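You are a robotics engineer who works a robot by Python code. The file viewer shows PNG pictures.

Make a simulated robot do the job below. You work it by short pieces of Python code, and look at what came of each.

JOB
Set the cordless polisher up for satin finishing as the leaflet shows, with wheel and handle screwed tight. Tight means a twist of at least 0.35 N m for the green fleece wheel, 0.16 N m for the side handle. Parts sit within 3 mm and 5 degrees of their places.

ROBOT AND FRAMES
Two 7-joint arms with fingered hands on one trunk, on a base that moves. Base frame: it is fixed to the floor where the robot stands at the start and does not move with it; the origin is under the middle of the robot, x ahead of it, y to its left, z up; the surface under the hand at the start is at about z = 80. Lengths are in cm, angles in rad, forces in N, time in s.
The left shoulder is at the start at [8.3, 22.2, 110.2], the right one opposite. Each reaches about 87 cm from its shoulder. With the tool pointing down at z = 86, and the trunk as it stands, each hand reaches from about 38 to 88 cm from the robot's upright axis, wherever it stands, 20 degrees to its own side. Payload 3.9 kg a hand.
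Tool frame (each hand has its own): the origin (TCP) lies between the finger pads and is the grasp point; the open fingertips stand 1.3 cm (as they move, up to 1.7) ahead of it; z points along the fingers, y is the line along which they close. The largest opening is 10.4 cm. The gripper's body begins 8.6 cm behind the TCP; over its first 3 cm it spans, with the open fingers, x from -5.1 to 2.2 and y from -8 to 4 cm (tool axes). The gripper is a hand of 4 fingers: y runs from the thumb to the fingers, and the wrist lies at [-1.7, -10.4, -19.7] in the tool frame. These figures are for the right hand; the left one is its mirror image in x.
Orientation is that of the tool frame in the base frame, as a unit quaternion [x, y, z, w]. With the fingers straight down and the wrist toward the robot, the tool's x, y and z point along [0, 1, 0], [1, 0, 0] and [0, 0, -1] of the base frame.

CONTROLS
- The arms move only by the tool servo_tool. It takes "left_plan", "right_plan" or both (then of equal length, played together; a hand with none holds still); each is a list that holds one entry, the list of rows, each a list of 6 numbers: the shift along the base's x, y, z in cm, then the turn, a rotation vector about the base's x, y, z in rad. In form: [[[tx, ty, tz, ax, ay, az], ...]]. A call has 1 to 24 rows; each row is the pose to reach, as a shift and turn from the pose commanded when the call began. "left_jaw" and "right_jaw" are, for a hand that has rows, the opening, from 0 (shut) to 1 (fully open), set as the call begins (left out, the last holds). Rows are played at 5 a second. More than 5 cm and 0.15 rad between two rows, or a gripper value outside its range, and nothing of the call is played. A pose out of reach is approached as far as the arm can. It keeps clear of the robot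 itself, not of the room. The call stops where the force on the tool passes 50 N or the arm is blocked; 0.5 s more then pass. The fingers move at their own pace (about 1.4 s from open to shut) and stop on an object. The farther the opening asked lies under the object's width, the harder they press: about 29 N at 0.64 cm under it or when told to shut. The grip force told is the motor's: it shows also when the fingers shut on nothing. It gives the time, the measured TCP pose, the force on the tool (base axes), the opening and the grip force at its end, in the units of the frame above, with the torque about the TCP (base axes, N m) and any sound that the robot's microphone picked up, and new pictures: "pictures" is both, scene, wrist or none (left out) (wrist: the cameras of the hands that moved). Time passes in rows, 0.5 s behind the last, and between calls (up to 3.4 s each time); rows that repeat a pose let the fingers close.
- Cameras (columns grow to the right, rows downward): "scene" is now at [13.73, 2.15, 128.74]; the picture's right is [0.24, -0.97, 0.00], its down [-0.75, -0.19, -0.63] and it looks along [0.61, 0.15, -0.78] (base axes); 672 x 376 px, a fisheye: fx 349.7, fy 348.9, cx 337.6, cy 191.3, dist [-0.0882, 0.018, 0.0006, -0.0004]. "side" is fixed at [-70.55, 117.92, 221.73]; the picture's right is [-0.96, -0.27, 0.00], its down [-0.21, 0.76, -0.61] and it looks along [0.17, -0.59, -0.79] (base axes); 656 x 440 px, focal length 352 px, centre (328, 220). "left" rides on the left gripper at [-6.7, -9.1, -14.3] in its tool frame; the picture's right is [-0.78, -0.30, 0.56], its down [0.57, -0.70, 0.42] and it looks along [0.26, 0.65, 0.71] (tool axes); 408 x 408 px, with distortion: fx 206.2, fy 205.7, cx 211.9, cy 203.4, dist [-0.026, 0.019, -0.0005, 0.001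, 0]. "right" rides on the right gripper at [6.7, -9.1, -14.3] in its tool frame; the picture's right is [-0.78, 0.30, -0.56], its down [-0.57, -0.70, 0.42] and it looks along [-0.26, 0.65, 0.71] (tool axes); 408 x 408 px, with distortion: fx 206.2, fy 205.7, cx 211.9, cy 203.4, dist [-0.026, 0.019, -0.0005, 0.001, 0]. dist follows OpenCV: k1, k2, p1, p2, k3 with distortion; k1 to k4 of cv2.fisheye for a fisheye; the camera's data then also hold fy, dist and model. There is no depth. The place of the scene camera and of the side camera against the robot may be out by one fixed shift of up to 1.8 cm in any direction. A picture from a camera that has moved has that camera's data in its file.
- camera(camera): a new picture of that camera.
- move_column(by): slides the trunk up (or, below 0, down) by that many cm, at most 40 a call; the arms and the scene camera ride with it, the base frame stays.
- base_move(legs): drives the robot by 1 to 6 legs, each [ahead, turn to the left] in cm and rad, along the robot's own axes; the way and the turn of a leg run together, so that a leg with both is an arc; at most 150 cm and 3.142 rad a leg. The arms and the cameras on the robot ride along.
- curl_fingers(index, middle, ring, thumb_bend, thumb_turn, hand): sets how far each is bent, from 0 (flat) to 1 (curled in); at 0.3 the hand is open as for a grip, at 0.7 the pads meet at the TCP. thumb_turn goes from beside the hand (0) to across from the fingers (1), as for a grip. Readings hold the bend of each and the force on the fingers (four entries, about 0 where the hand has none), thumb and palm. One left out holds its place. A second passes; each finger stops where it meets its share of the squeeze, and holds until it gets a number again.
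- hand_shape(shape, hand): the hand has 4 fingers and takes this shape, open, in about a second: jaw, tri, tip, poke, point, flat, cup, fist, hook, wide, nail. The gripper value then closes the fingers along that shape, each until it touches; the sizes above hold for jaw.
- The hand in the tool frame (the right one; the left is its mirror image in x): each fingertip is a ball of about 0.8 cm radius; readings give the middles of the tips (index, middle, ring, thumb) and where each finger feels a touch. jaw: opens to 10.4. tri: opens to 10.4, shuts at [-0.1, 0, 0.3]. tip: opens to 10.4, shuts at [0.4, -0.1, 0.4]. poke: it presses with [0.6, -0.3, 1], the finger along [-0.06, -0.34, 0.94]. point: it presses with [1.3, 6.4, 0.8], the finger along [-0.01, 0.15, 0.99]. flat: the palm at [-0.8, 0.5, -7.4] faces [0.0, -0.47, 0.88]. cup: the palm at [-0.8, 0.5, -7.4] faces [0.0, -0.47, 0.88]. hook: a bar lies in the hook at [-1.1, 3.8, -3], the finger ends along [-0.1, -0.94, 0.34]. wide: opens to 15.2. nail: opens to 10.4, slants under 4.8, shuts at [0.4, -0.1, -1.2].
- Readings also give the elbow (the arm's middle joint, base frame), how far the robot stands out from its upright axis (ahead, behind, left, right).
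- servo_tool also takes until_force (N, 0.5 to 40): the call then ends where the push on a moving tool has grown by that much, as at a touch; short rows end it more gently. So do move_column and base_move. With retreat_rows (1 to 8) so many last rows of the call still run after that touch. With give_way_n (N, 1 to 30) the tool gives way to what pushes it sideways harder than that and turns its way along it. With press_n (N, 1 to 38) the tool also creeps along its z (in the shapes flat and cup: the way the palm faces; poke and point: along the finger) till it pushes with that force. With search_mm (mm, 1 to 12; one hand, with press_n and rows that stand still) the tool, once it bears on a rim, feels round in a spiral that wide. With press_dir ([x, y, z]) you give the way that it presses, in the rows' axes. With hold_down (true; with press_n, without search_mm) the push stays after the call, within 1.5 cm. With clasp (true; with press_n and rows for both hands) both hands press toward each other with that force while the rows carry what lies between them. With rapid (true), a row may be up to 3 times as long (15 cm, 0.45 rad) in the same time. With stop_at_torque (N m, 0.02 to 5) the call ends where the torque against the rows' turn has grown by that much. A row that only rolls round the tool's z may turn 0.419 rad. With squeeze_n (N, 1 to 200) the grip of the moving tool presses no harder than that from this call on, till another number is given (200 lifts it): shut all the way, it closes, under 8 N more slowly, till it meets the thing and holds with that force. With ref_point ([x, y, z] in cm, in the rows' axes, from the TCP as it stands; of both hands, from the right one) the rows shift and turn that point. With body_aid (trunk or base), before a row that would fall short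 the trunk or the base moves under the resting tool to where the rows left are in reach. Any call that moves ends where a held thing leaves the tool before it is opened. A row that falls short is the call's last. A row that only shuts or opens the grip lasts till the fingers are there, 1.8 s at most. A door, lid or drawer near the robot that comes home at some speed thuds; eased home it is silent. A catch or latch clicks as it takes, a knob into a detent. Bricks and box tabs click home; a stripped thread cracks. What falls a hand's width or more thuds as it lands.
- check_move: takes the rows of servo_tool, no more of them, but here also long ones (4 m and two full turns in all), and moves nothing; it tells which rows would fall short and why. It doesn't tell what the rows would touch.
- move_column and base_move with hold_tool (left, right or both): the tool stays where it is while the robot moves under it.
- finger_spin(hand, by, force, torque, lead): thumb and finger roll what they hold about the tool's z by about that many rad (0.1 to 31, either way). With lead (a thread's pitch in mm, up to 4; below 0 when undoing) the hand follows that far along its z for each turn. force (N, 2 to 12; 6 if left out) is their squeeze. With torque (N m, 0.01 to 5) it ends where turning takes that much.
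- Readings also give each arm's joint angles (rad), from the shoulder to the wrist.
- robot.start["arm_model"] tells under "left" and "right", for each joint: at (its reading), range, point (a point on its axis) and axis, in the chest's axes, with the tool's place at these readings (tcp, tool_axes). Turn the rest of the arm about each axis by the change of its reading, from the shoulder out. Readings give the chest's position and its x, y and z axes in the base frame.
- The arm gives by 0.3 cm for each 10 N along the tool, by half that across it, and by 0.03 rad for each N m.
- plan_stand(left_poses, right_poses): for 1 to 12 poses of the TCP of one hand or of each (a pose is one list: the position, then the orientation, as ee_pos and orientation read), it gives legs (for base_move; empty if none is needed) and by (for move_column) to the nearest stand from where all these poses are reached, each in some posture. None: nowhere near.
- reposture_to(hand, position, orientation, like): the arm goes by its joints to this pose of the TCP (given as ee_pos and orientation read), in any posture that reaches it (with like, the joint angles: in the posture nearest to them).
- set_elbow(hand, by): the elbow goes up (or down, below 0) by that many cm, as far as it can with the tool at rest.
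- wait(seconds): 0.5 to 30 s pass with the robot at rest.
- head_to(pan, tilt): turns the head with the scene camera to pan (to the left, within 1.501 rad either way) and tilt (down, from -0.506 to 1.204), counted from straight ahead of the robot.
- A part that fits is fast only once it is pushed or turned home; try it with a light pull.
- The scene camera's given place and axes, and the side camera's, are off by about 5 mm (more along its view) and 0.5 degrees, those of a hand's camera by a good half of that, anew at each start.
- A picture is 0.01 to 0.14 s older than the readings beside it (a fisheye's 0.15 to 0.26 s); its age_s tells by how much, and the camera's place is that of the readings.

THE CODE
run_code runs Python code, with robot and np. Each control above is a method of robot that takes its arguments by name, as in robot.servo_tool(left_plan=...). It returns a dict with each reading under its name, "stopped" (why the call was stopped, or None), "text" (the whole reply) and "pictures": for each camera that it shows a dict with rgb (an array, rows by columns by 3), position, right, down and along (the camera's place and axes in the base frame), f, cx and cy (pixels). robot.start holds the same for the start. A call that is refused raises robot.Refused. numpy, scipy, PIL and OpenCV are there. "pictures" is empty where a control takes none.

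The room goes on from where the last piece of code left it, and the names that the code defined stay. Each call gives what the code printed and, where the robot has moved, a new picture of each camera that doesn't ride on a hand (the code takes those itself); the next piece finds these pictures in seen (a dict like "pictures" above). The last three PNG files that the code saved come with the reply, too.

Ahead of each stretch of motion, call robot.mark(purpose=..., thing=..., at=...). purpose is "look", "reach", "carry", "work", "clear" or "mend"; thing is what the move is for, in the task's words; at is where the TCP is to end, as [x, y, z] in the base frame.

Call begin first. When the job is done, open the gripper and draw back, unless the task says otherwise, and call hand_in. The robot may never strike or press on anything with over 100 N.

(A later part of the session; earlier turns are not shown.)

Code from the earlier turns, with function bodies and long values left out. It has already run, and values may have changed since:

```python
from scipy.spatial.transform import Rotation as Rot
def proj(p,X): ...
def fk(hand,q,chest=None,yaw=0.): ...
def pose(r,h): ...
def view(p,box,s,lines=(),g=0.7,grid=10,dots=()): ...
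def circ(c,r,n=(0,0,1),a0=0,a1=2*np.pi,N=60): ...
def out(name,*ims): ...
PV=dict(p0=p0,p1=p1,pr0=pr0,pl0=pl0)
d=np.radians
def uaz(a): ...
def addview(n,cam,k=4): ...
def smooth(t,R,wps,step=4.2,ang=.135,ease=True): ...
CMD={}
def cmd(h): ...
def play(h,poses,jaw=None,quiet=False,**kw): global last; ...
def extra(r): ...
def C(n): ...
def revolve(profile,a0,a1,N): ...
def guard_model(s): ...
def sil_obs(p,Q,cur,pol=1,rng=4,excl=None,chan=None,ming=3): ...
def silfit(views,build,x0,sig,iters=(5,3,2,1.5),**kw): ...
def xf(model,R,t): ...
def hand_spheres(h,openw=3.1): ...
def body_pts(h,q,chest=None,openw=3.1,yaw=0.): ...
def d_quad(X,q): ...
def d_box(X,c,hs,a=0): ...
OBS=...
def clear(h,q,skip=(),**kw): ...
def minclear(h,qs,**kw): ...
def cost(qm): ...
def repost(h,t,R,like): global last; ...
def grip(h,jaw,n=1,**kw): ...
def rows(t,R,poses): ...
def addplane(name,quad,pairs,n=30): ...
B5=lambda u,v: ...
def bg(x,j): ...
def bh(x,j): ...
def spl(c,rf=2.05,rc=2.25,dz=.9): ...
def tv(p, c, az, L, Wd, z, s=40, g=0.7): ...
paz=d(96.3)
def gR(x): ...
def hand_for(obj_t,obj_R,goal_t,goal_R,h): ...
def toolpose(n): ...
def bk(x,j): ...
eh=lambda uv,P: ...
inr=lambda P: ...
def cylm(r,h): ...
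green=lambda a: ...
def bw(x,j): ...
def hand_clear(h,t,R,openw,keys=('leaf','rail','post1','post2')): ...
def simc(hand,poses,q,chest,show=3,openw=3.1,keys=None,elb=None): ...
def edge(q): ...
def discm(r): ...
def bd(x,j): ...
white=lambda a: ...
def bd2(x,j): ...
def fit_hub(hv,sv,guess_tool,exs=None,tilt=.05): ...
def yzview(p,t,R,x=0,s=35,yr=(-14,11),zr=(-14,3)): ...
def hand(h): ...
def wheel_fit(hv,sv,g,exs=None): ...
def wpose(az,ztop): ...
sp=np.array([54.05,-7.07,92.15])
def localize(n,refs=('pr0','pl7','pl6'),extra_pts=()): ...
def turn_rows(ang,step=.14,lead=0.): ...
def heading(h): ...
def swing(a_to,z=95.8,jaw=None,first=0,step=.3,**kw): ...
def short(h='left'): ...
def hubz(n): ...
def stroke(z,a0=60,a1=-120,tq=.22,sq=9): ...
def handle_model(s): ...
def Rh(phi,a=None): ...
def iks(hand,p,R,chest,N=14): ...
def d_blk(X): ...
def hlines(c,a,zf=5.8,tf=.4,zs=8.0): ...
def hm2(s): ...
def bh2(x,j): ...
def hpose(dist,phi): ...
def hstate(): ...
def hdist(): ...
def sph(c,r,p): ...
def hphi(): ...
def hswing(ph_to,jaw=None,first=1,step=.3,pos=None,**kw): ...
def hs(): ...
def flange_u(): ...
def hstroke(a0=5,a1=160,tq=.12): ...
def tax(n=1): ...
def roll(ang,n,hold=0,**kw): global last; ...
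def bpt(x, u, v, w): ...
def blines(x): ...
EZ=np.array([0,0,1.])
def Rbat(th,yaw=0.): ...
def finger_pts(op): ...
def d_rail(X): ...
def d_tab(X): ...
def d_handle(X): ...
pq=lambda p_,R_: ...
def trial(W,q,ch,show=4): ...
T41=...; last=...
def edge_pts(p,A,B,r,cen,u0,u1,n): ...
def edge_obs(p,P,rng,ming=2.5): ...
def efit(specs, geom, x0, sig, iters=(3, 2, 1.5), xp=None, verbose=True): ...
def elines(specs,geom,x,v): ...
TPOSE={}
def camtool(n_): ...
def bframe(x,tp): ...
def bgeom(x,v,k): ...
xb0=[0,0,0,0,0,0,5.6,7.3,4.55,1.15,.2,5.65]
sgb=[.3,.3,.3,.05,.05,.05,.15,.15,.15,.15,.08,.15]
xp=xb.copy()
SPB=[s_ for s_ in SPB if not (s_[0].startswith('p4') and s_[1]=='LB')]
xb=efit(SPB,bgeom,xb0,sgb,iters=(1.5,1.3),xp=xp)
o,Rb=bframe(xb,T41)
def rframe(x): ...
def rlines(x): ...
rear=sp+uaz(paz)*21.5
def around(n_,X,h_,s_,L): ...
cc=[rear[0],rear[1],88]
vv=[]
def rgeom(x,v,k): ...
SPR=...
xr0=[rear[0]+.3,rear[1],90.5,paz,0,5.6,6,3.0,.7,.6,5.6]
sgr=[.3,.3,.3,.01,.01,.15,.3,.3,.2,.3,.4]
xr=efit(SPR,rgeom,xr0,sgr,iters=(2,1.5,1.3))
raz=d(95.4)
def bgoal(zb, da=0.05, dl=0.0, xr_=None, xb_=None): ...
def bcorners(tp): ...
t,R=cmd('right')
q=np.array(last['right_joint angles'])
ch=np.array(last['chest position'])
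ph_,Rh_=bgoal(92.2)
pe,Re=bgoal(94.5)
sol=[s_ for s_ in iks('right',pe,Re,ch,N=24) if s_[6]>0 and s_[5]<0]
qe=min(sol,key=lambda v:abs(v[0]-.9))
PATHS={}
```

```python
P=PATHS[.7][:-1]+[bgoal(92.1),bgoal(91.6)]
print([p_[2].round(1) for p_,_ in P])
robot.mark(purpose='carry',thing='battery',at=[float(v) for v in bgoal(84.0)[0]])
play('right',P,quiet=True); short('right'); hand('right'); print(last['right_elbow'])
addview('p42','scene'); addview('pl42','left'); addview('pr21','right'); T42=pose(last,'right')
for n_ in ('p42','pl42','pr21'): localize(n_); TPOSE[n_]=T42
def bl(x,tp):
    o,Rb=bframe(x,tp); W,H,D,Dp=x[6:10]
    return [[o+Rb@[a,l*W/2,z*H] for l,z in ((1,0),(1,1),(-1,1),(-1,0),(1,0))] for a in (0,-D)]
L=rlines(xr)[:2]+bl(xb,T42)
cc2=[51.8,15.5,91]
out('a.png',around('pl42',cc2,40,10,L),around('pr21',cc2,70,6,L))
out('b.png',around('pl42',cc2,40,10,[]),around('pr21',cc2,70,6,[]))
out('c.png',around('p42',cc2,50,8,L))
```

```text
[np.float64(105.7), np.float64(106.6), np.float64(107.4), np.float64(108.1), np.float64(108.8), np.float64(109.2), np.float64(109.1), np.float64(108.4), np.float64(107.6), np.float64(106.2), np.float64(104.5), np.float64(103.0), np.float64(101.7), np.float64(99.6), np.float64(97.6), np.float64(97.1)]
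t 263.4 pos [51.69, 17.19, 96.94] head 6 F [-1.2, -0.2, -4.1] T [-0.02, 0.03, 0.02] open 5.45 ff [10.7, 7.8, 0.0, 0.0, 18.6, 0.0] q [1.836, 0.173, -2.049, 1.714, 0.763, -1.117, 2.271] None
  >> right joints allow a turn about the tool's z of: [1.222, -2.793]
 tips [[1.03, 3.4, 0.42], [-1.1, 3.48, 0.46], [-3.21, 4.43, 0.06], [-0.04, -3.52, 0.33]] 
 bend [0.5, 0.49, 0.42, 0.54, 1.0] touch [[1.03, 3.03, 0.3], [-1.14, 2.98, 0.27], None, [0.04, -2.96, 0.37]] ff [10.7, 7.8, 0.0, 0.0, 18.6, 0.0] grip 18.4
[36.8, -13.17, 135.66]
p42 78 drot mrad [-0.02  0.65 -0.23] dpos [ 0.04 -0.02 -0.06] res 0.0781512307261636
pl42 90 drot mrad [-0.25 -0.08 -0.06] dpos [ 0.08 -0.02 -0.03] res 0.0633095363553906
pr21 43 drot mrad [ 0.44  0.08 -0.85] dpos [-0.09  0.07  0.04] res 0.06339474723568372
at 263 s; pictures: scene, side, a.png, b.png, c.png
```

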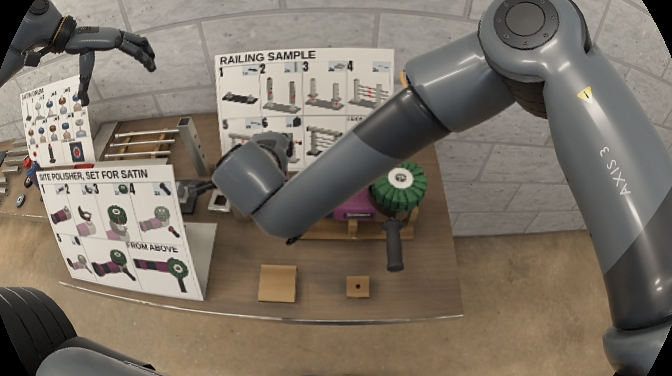

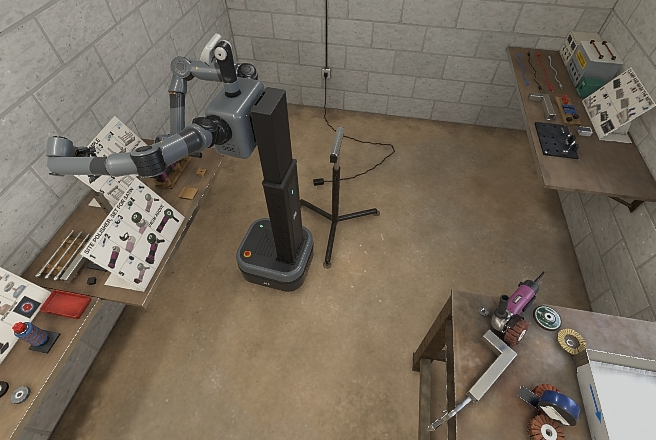

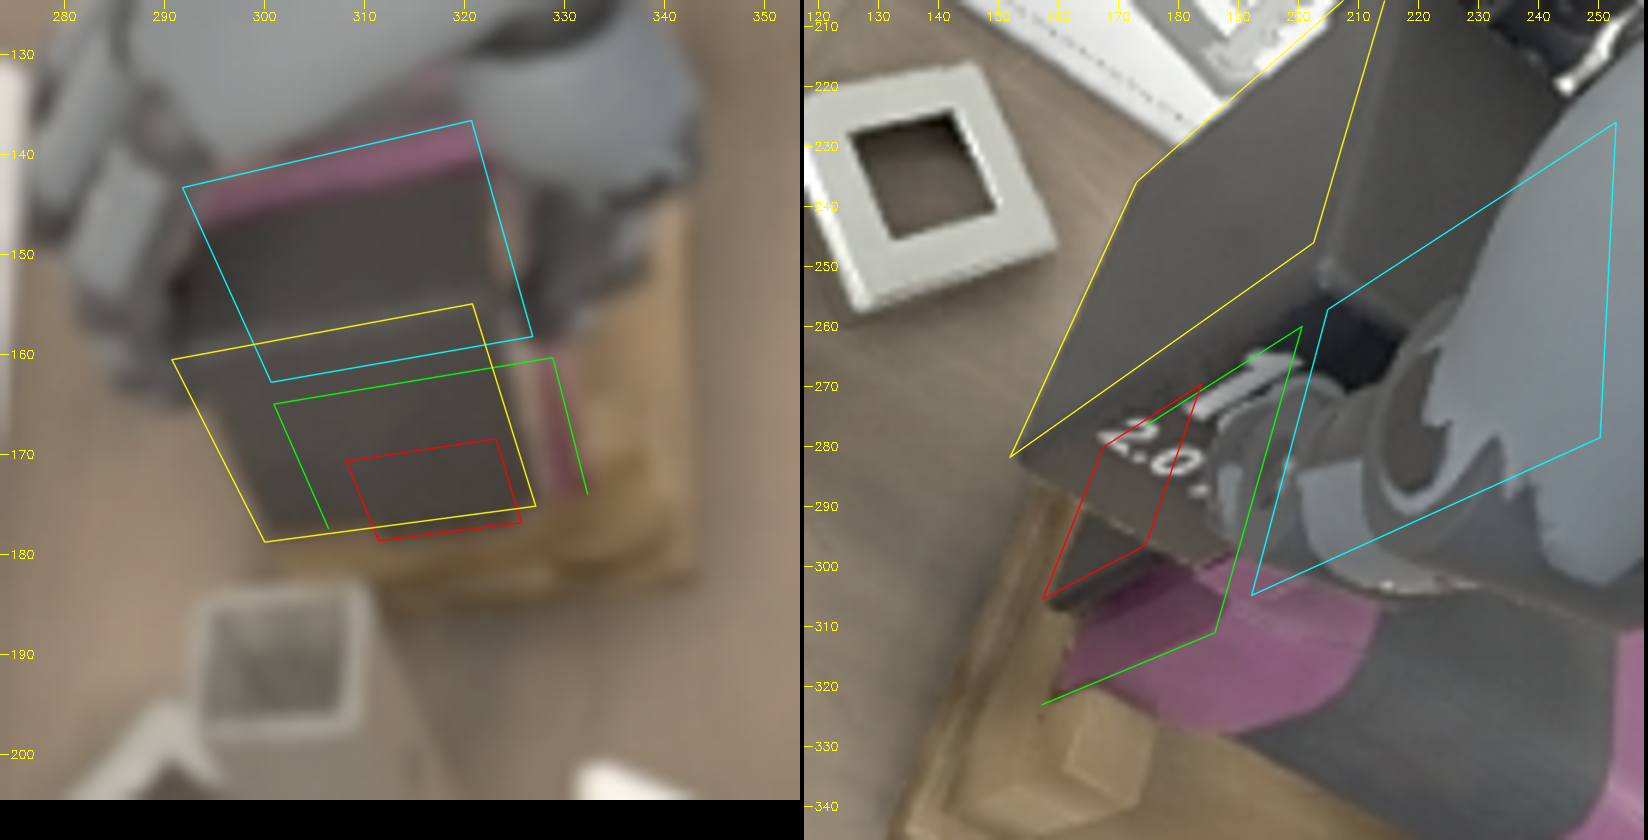

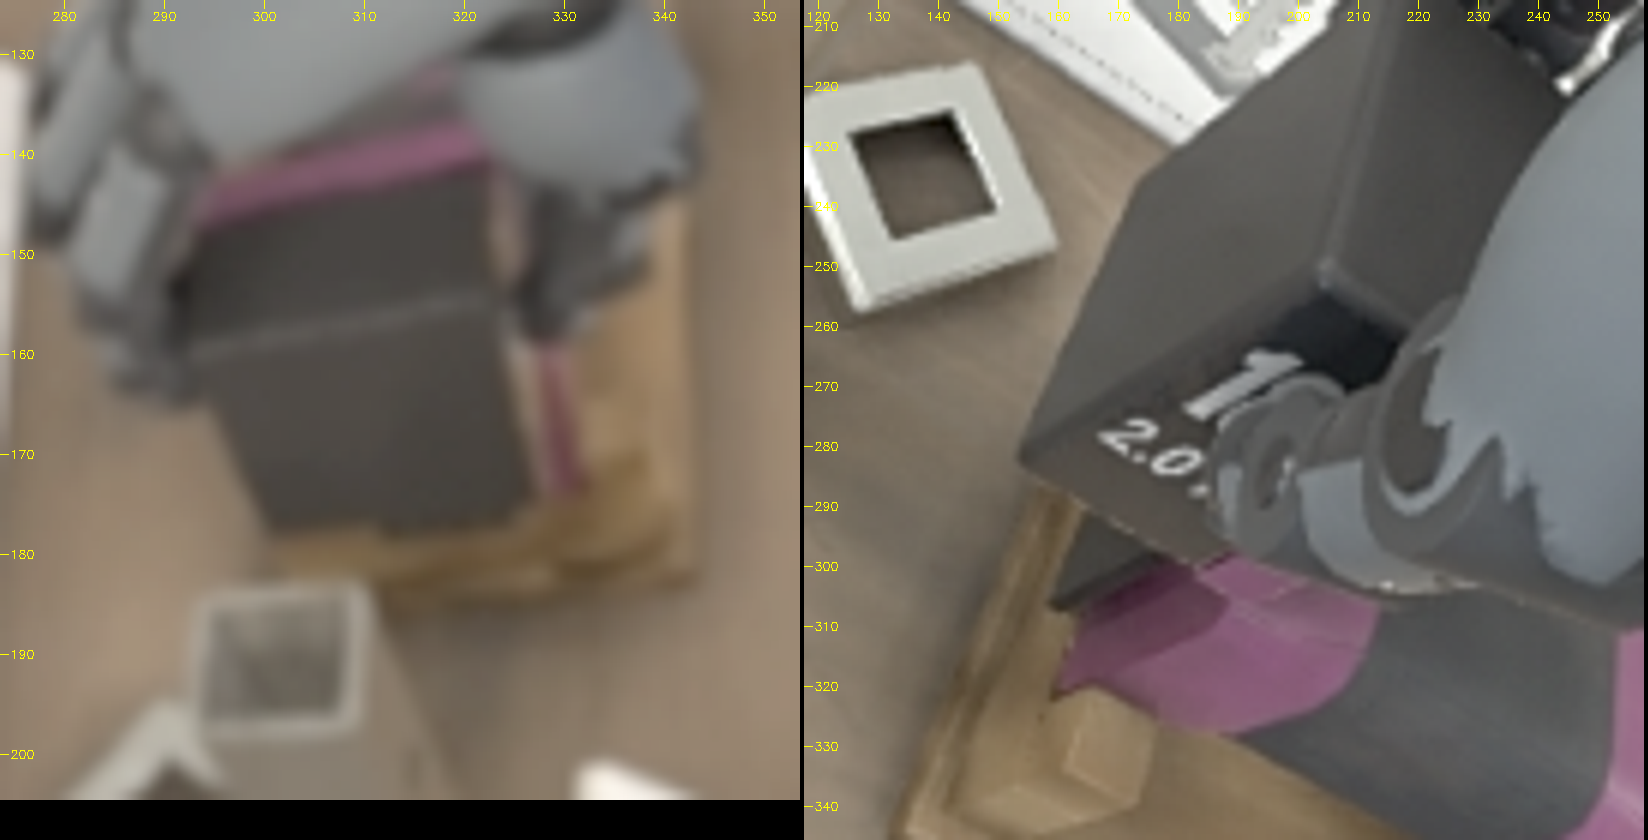

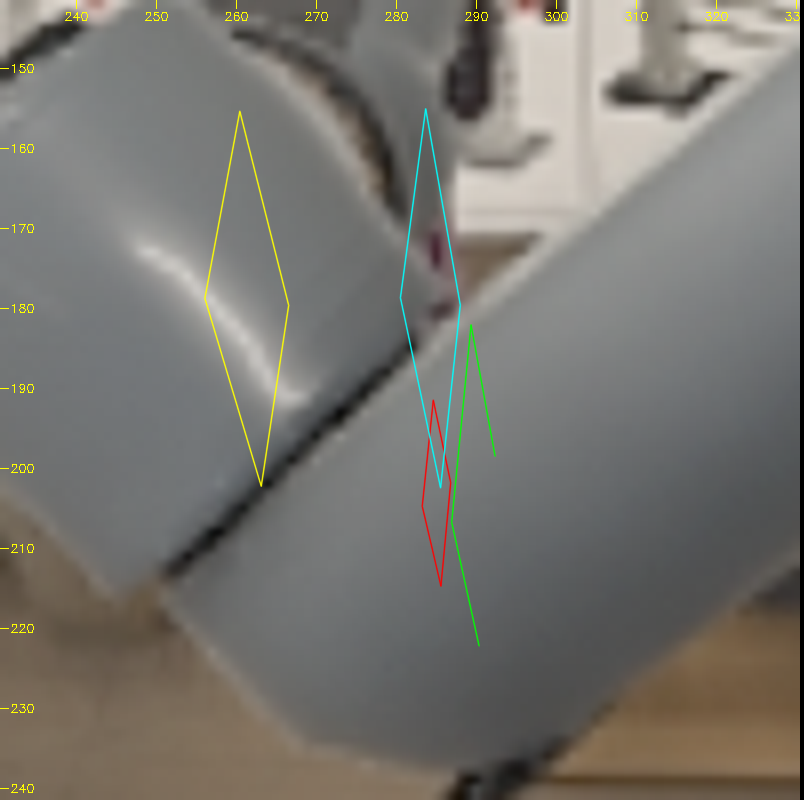

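```python
SPB2=[('pl42','kB',.05,.35,5),('pl42','kL',.08,.6,7),('pl42','kR',.1,.9,8),('pl42','pT',.35,.85,6),('pl42','mT',.15,.9,7),('pl42','RT',.1,.9,5),
      ('pr21','kL',.05,.7,9),('pr21','kB',.1,.9,9),('pr21','RB',.05,.25,3),('pr21','RB',.3,.7,4)]
sg2=[.2,.2,.2,.012,.012,.012,.05,.05,.05,.05,.05,.05]
xb2=efit(SPB2,bgeom,xb,sg2,iters=(2,1.5)); print(xb2,np.degrees(xb2[3:6]))
SPR2=[s_ for s_ in SPR if s_[1]!='rT']+[('pr21','near',.1,.85,10),('pr21','rB',.1,.5,5)]
xr2=efit(SPR2,rgeom,xr,[.2,.2,.2,.01,.01,.15,.3,.2,.2,.1,.3],iters=(2,1.5)); print(xr2,np.degrees(xr2[3:5]))
for xb_,xr_ in ((xb,xr),(xb2,xr),(xb2,xr2)):
    o,Rb=bframe(xb_,T42); A=uaz(raz); Lr=uaz(raz+np.pi/2); dv=o-xr_[:3]
    print('behind %.2f near %.2f above %.2f'%(dv@A,dv@Lr,dv[2]),'up',np.degrees([Rb[:,2]@A,Rb[:,2]@Lr]),'az',np.degrees(np.arctan2(-Rb[1,0],-Rb[0,0])))
out('a.png',around('pl42',cc2,30,13,elines(SPB2,bgeom,xb2,'pl42')),around('pr21',cc2,60,7,elines(SPB2,bgeom,xb2,'pr21')+elines(SPR2,rgeom,xr2,'pr21')))
out('b.png',view(C('pr21'),(148,280,218,335),14,rlines(xr2)+bl(xb2,T42),g=.5),)
out('c.png',view(C('pr21'),(148,280,218,335),14,[],g=.5),)
```

```text
[('pl42', 'kB', 5, -0.2), ('pl42', 'kL', 7, 0.1), ('pl42', 'kR', 7, 0.1), ('pl42', 'pT', 4, -0.0), ('pl42', 'mT', 7, 0.1), ('pl42', 'RT', 5, -0.1), ('pr21', 'kL', 9, 0.0), ('pr21', 'kB', 9, 0.0), ('pr21', 'RB', 3, 0.3), ('pr21', 'RB', 4, -0.9)]
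[ 0.44  0.03 -0.01 -0.04  0.03  0.    5.58  7.46  4.46  1.06  0.1   5.56] [-2.49  1.71  0.05]
[('pl41', 'top', 9, -0.2), ('pl41', 'far', 6, 0.0), ('pl41', 'near', 6, 0.4), ('pl41', 'rFi', 6, -0.2), ('pl41', 'rNi', 6, -0.3), ('pl41', 'rB', 5, 0.2), ('pl41', 'tfar', 4, 0.2), ('pl38', 'top', 9, 0.0), ('pl38', 'far', 6, -0.1), ('pl38', 'near', 6, 0.7), ('pl38', 'rFi', 6, -0.2), ('pl38', 'rNi', 6, 0.0), ('pl38', 'rB', 5, 0.3), ('pl38', 'tfar', 4, 0.3), ('p36', 'top', 9, 0.1), ('p36', 'tfar', 4, -0.2), ('p37', 'top', 9, 0.0), ('p37', 'tfar', 4, -0.3), ('p39', 'top', 9, 0.1), ('p39', 'tfar', 4, -0.2), ('p41', 'top', 9, 0.2), ('p41', 'tfar', 4, -0.1), ('p41', 'near', 5, 0.1), ('p35', 'top', 8, 0.0), ('p35', 'tfar', 5, -0.4), ('p35', 'near', 5, 0.2), ('pr21', 'near', 9, -0.1), ('pr21', 'rB', 5, -0.4)]
[52.05 14.3  90.34  1.67 -0.    5.99  6.    3.28  0.93  1.4   5.3 ] [95.54 -0.17]
behind 0.15 near -0.02 above 1.12 up [ 0.04 -0.22] az 95.54153583477351
behind 0.17 near 0.00 above 1.12 up [-0.73  1.57] az 96.08440444991156
behind 0.17 near 0.02 above 1.12 up [-0.73  1.57] az 96.08440444991156
at 263 s; pictures: a.png, b.png, c.png
```

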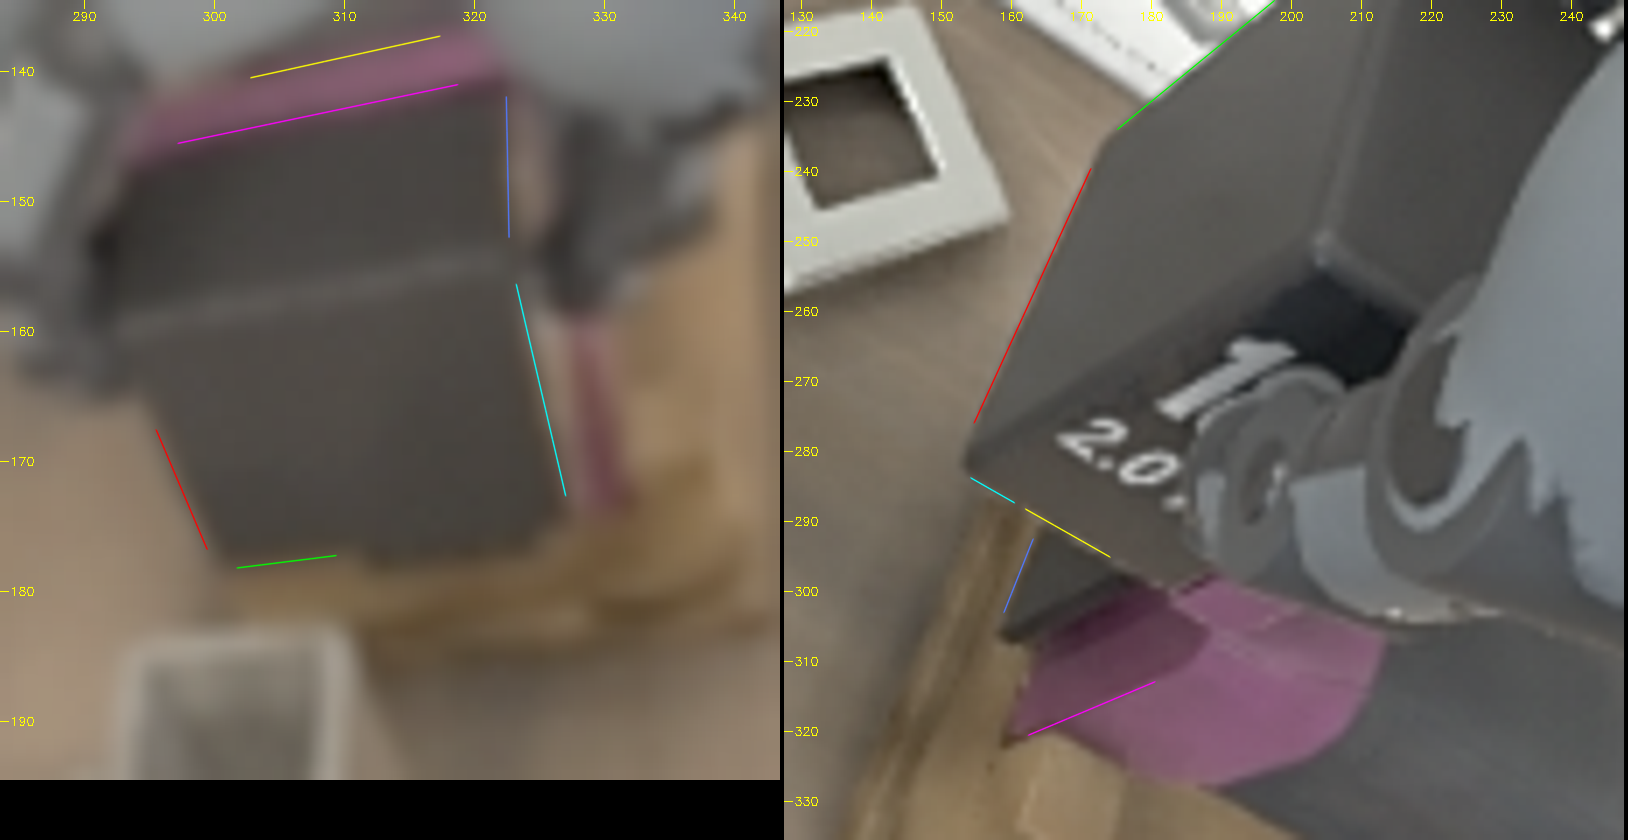

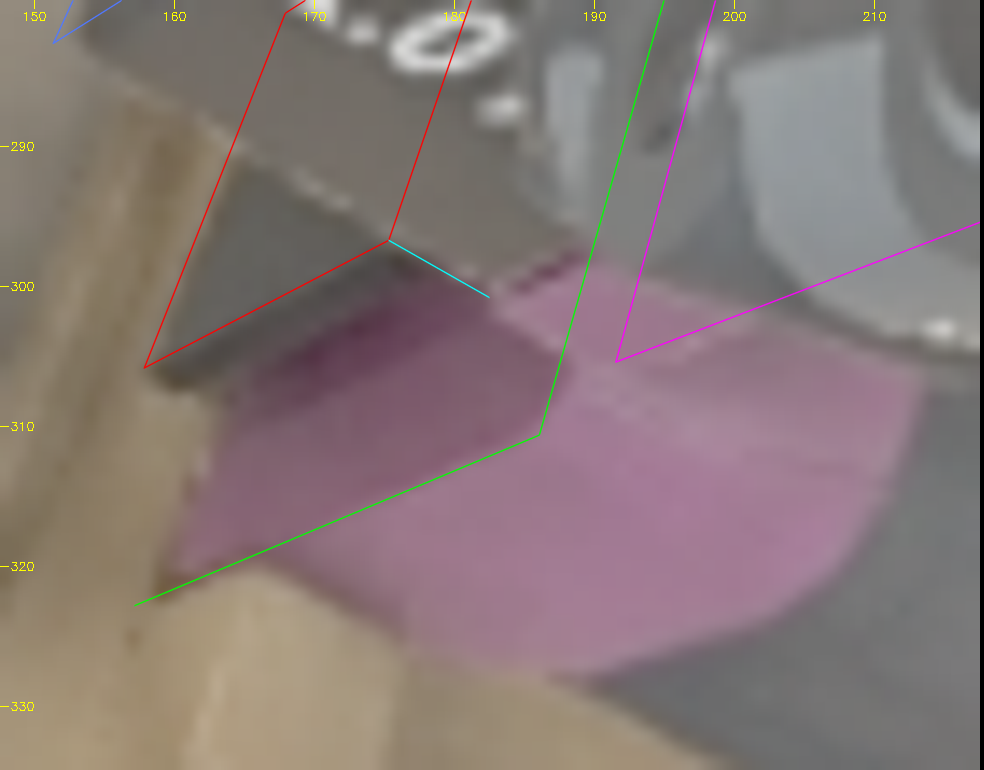

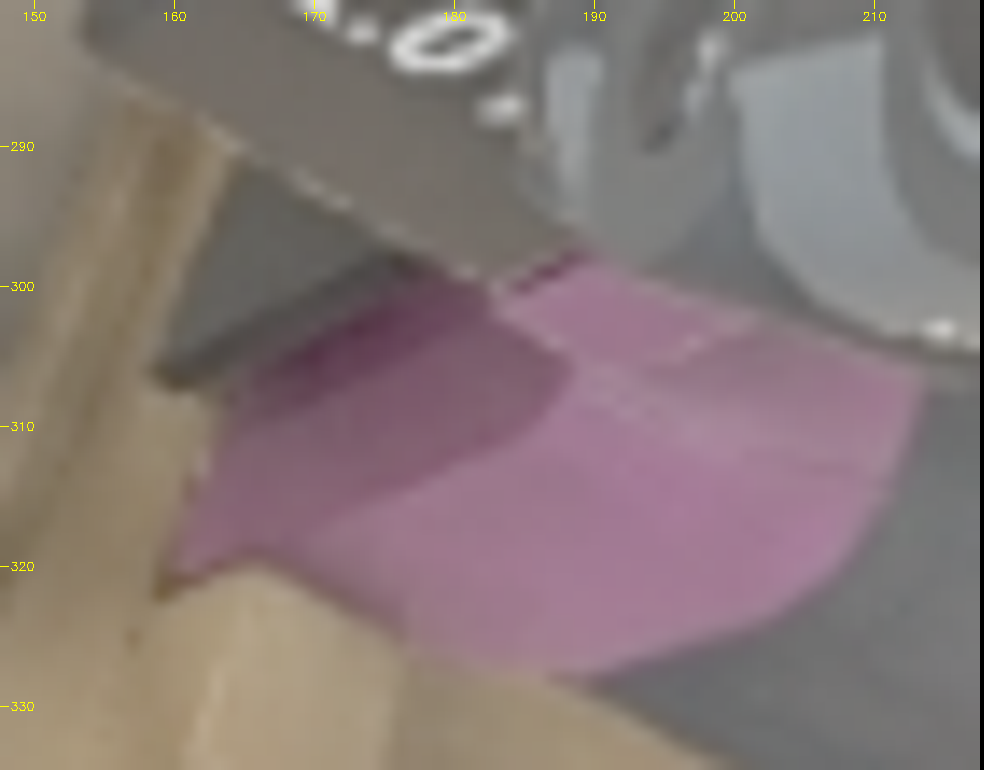

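```python
xb=xb2; xr=xr2; raz=d(95.6)
def bstate():
    o,Rb=bframe(xb,pose(last,'right')); A=uaz(raz); Lr=uaz(raz+np.pi/2); dv=o-xr[:3]; Fv=np.array(last['right_force']); Tv=np.array(last['right_wrist_torque'])
    print('t %.0f behind %.2f near %.2f zb %.2f'%(last['clock'],dv@A,dv@Lr,o[2]),'F(A,L,z)',np.round([Fv@A,Fv@Lr,Fv[2]],1),'T',np.round([Tv@A,Tv@Lr,Tv[2]],2),'ff',last['right_finger forces'],last['stopped'] or '')
    for l in last['text'].split('\n'):
        if any(w in l for w in ('sound','heard','click','snap','short')): print('  >>',l)
robot.mark(purpose='work',thing='battery',at=[float(v) for v in bgoal(84.0)[0]])
play('right',[bgoal(z,da=0.0) for z in (91.3,90.9,90.6,90.3,90.0,89.7,89.4,89.0,88.6,88.2,87.8)],quiet=True,until_force=5); bstate()
addview('pl43','left'); addview('pr22','right')
out('a.png',around('pl43',cc2,30,13,[]),around('pr22',[51.8,15,89],55,7,[]))
```

```text
t 266 behind 0.07 near -0.13 zb 87.77 F(A,L,z) [-1.2  0.8 -3.4] T [ 0.05 -0.   -0.02] ff [10.9, 7.5, 0.0, 0.0, 19.5, 0.0]
at 266 s; pictures: scene, side, a.png
```

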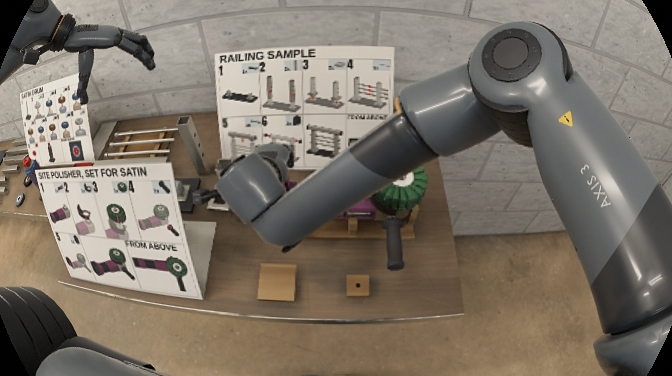

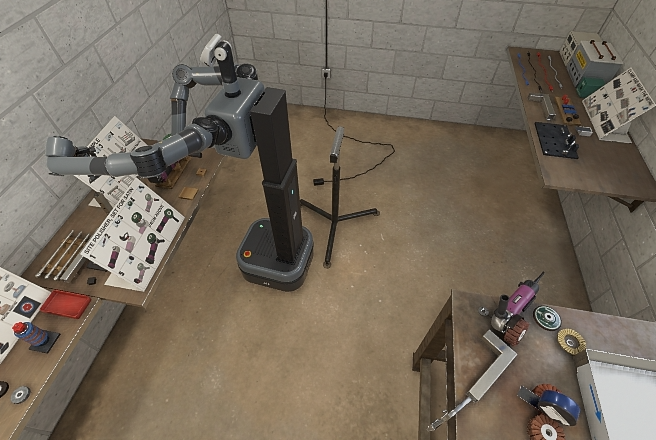

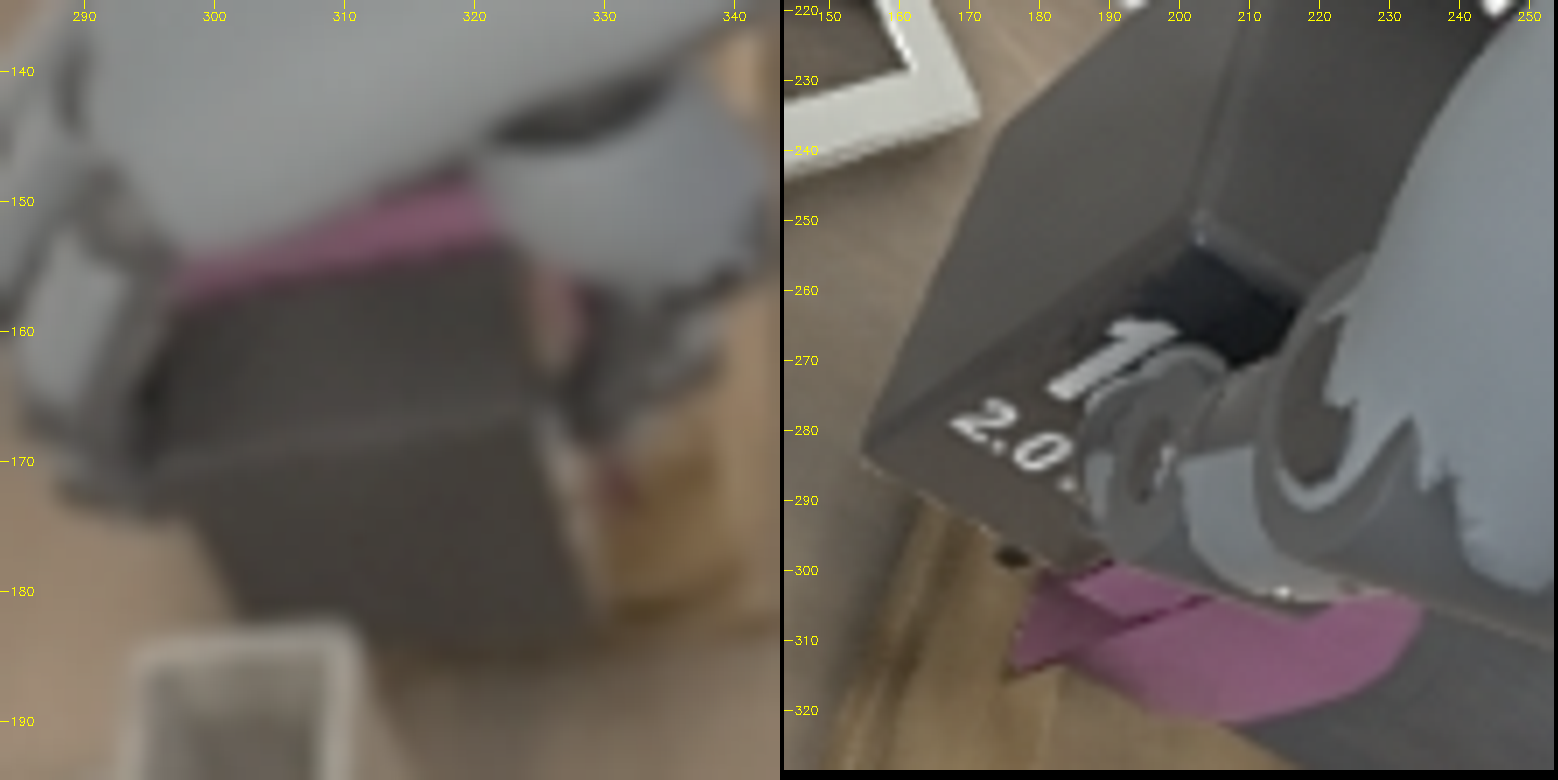

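```python
play('right',[bgoal(z,da=-0.03,dl=.02) for z in (87.4,86.9,86.4,85.9,85.4,85.0,84.6,84.3,84.0,83.8,83.6,83.4,83.2,83.0)],quiet=True,until_force=12); bstate(); extra(last); hand('right')
addview('pl44','left'); addview('pr23','right')
out('a.png',around('pl44',cc2,30,13,[]),view(C('pr23'),(140,190,270,335),6))
```

```text
t 268 behind -0.01 near 0.17 zb 85.41 F(A,L,z) [-0.2  0.6 -2. ] T [ 0.07 -0.02 -0.04] ff [11.5, 8.1, 0.0, 0.1, 19.9, 0.0] stopped in row 8 (right hand): the force on the tool changed by as much as was asked; the commanded pose now lies on the row's line, as far along as the tool got
  >> right joints allow a turn about the tool's z of: [1.047, -2.443]
  >> stopped in row 8 (right hand): the force on the tool changed by as much as was asked; the commanded pose now lies on the row's line, as far along as the tool got
 tips [[1.08, 3.49, 0.49], [-1.1, 3.48, 0.46], [-3.21, 4.43, 0.06], [0.02, -3.37, 0.33]] 
 bend [0.49, 0.49, 0.42, 0.56, 1.0] touch [[1.02, 3.01, 0.32], [-1.05, 3.03, 0.37], None, [0.05, -2.87, 0.43]] ff [11.5, 8.1, 0.0, 0.1, 19.9, 0.0] grip 19.8
at 268 s; pictures: scene, side, a.png
```

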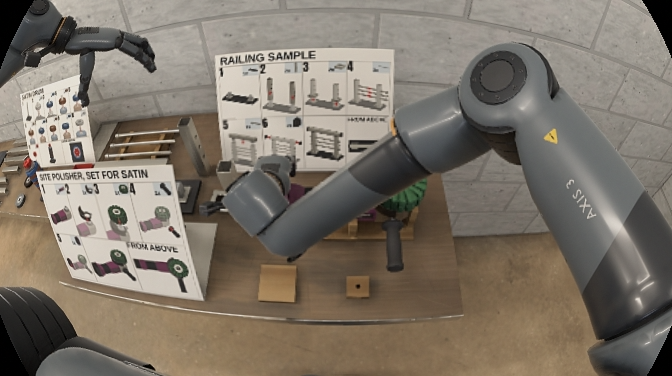

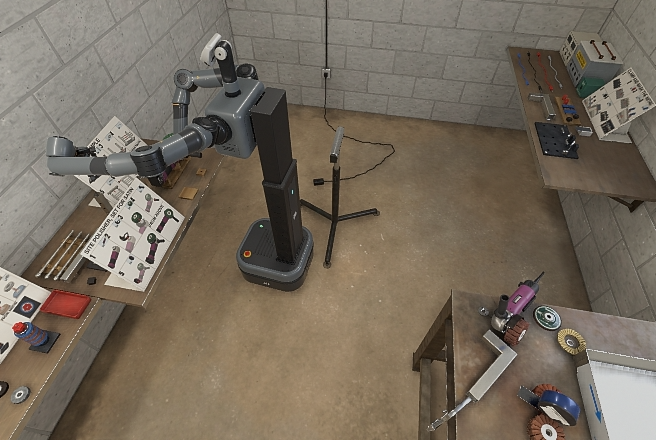

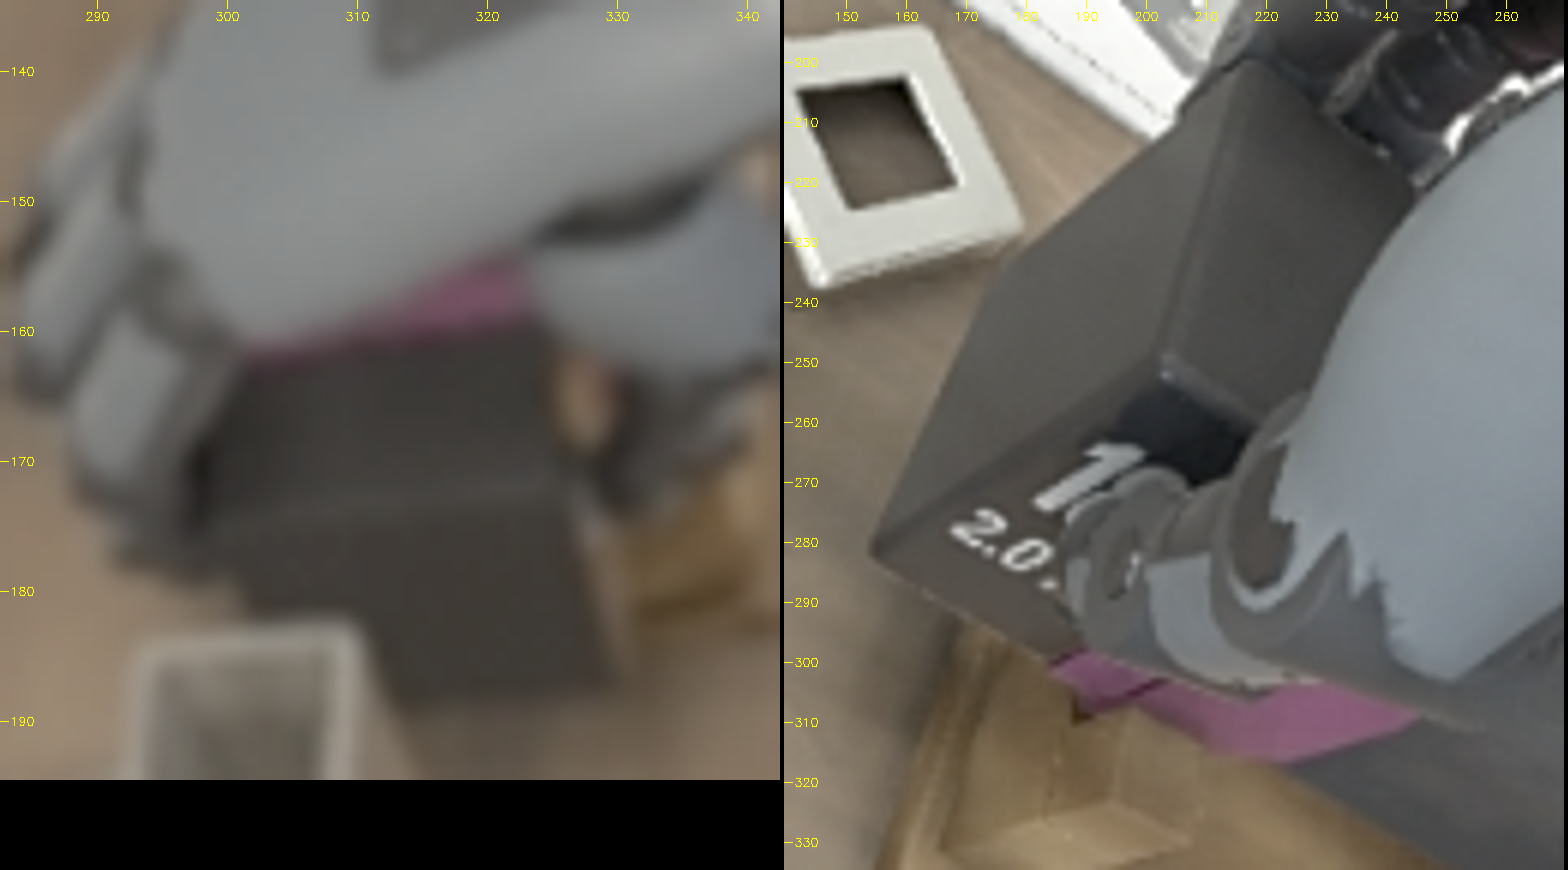

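```python
last=robot.servo_tool(right_plan=[[[0.]*6]*7],press_n=22,press_dir=[0,0,-1]); CMD.pop('right',None); bstate(); extra(last); hand('right'); print(last.get('right_mean force'))
addview('pl45','left'); addview('pr24','right')
out('a.png',around('pl45',cc2,30,13,[]),view(C('pr24'),(140,190,270,335),6))
```

```text
t 270 behind 0.15 near 0.06 zb 84.02 F(A,L,z) [-1.3 -0.3  9. ] T [-0.02  0.03 -0.07] ff [12.1, 8.7, 0.0, 0.0, 20.7, 0.0] 
  >> heard: snap
  >> right joints allow a turn about the tool's z of: [0.873, -2.443]
  >> heard: snap
 tips [[1.08, 3.49, 0.49], [-1.1, 3.48, 0.46], [-3.21, 4.43, 0.06], [0.02, -3.37, 0.33]] 
 bend [0.49, 0.49, 0.42, 0.56, 1.0] touch [[0.97, 3.01, 0.33], [-1.08, 2.97, 0.31], None, [0.03, -2.92, 0.45]] ff [12.1, 8.7, 0.0, 0.0, 20.7, 0.0] grip 20.3
[-0.45, -1.39, 8.25]
at 270 s; pictures: scene, side, a.png
```

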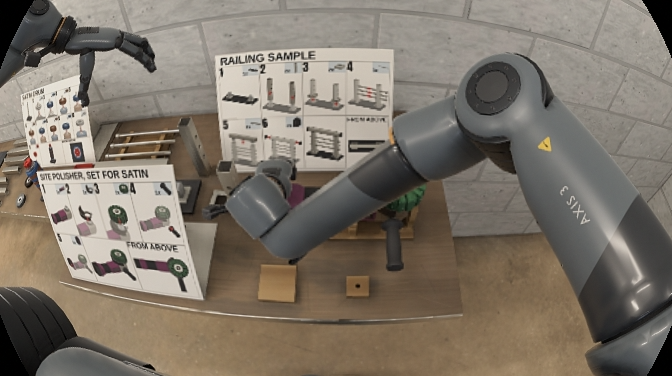

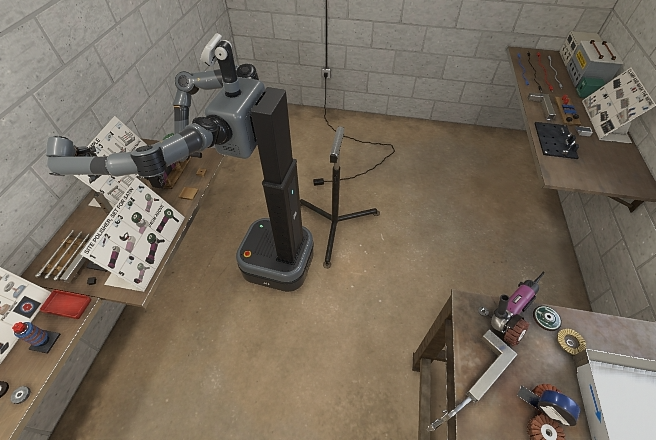

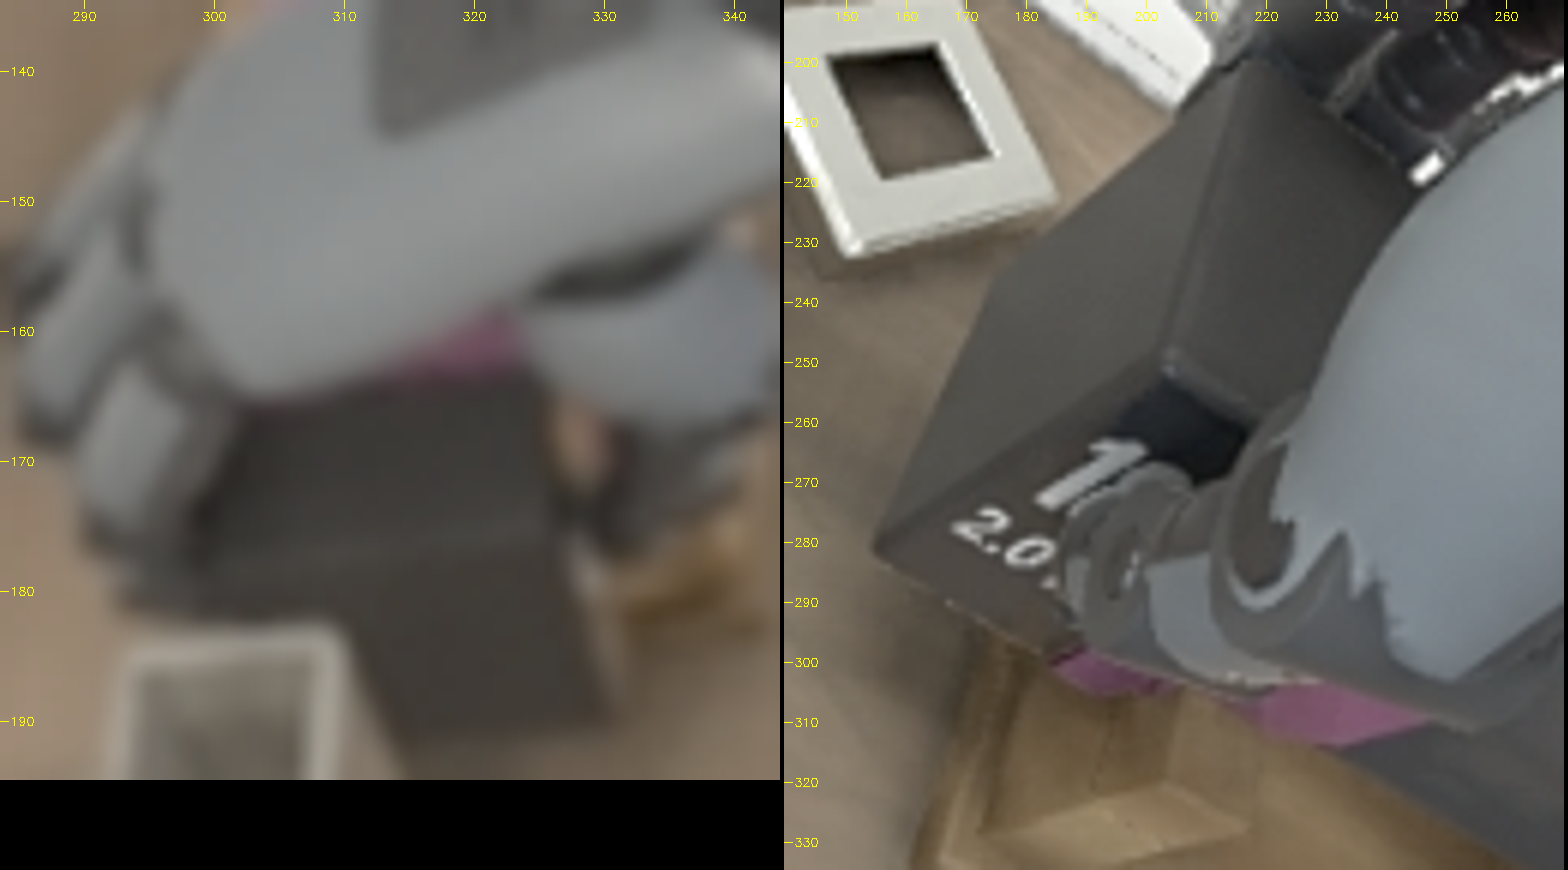

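```python
last=robot.servo_tool(right_plan=[[[0,0,z,0,0,0] for z in (.15,.3,.42,.52,.6,.66,.66,.66)]],until_force=16); CMD.pop('right',None); bstate(); print(last.get('right_mean force'))
addview('pl46','left'); addview('pr25','right')
Lw=[circ([53.95,-7.1,96.2],2.25),circ([53.95,-7.1,96.2],.8)]
for n_ in ('pl45','pl46'): localize(n_)
out('a.png',around('pl42',[54,-7,96],30,8,Lw),around('pl45',[54,-7,96],30,8,Lw),around('pl46',[54,-7,96],30,8,Lw))
out('b.png',view(C('pr24'),(160,270,270,335),8),view(C('pr25'),(160,270,270,335),8))
```

```text
t 272 behind 0.01 near 0.04 zb 84.22 F(A,L,z) [-2.   0.8 -1.7] T [-0.01 -0.02 -0.12] ff [11.5, 7.9, 0.1, 0.0, 19.7, 0.1] 
[0.67, -0.84, -0.53]
pl45 91 drot mrad [-0.49  0.77  0.47] dpos [-0.   -0.04 -0.07] res 0.06820833206600696
pl46 92 drot mrad [-0.78  0.59  0.82] dpos [ 0.    0.02 -0.06] res 0.06473572292739505
at 272 s; pictures: scene, side, a.png, b.png
```

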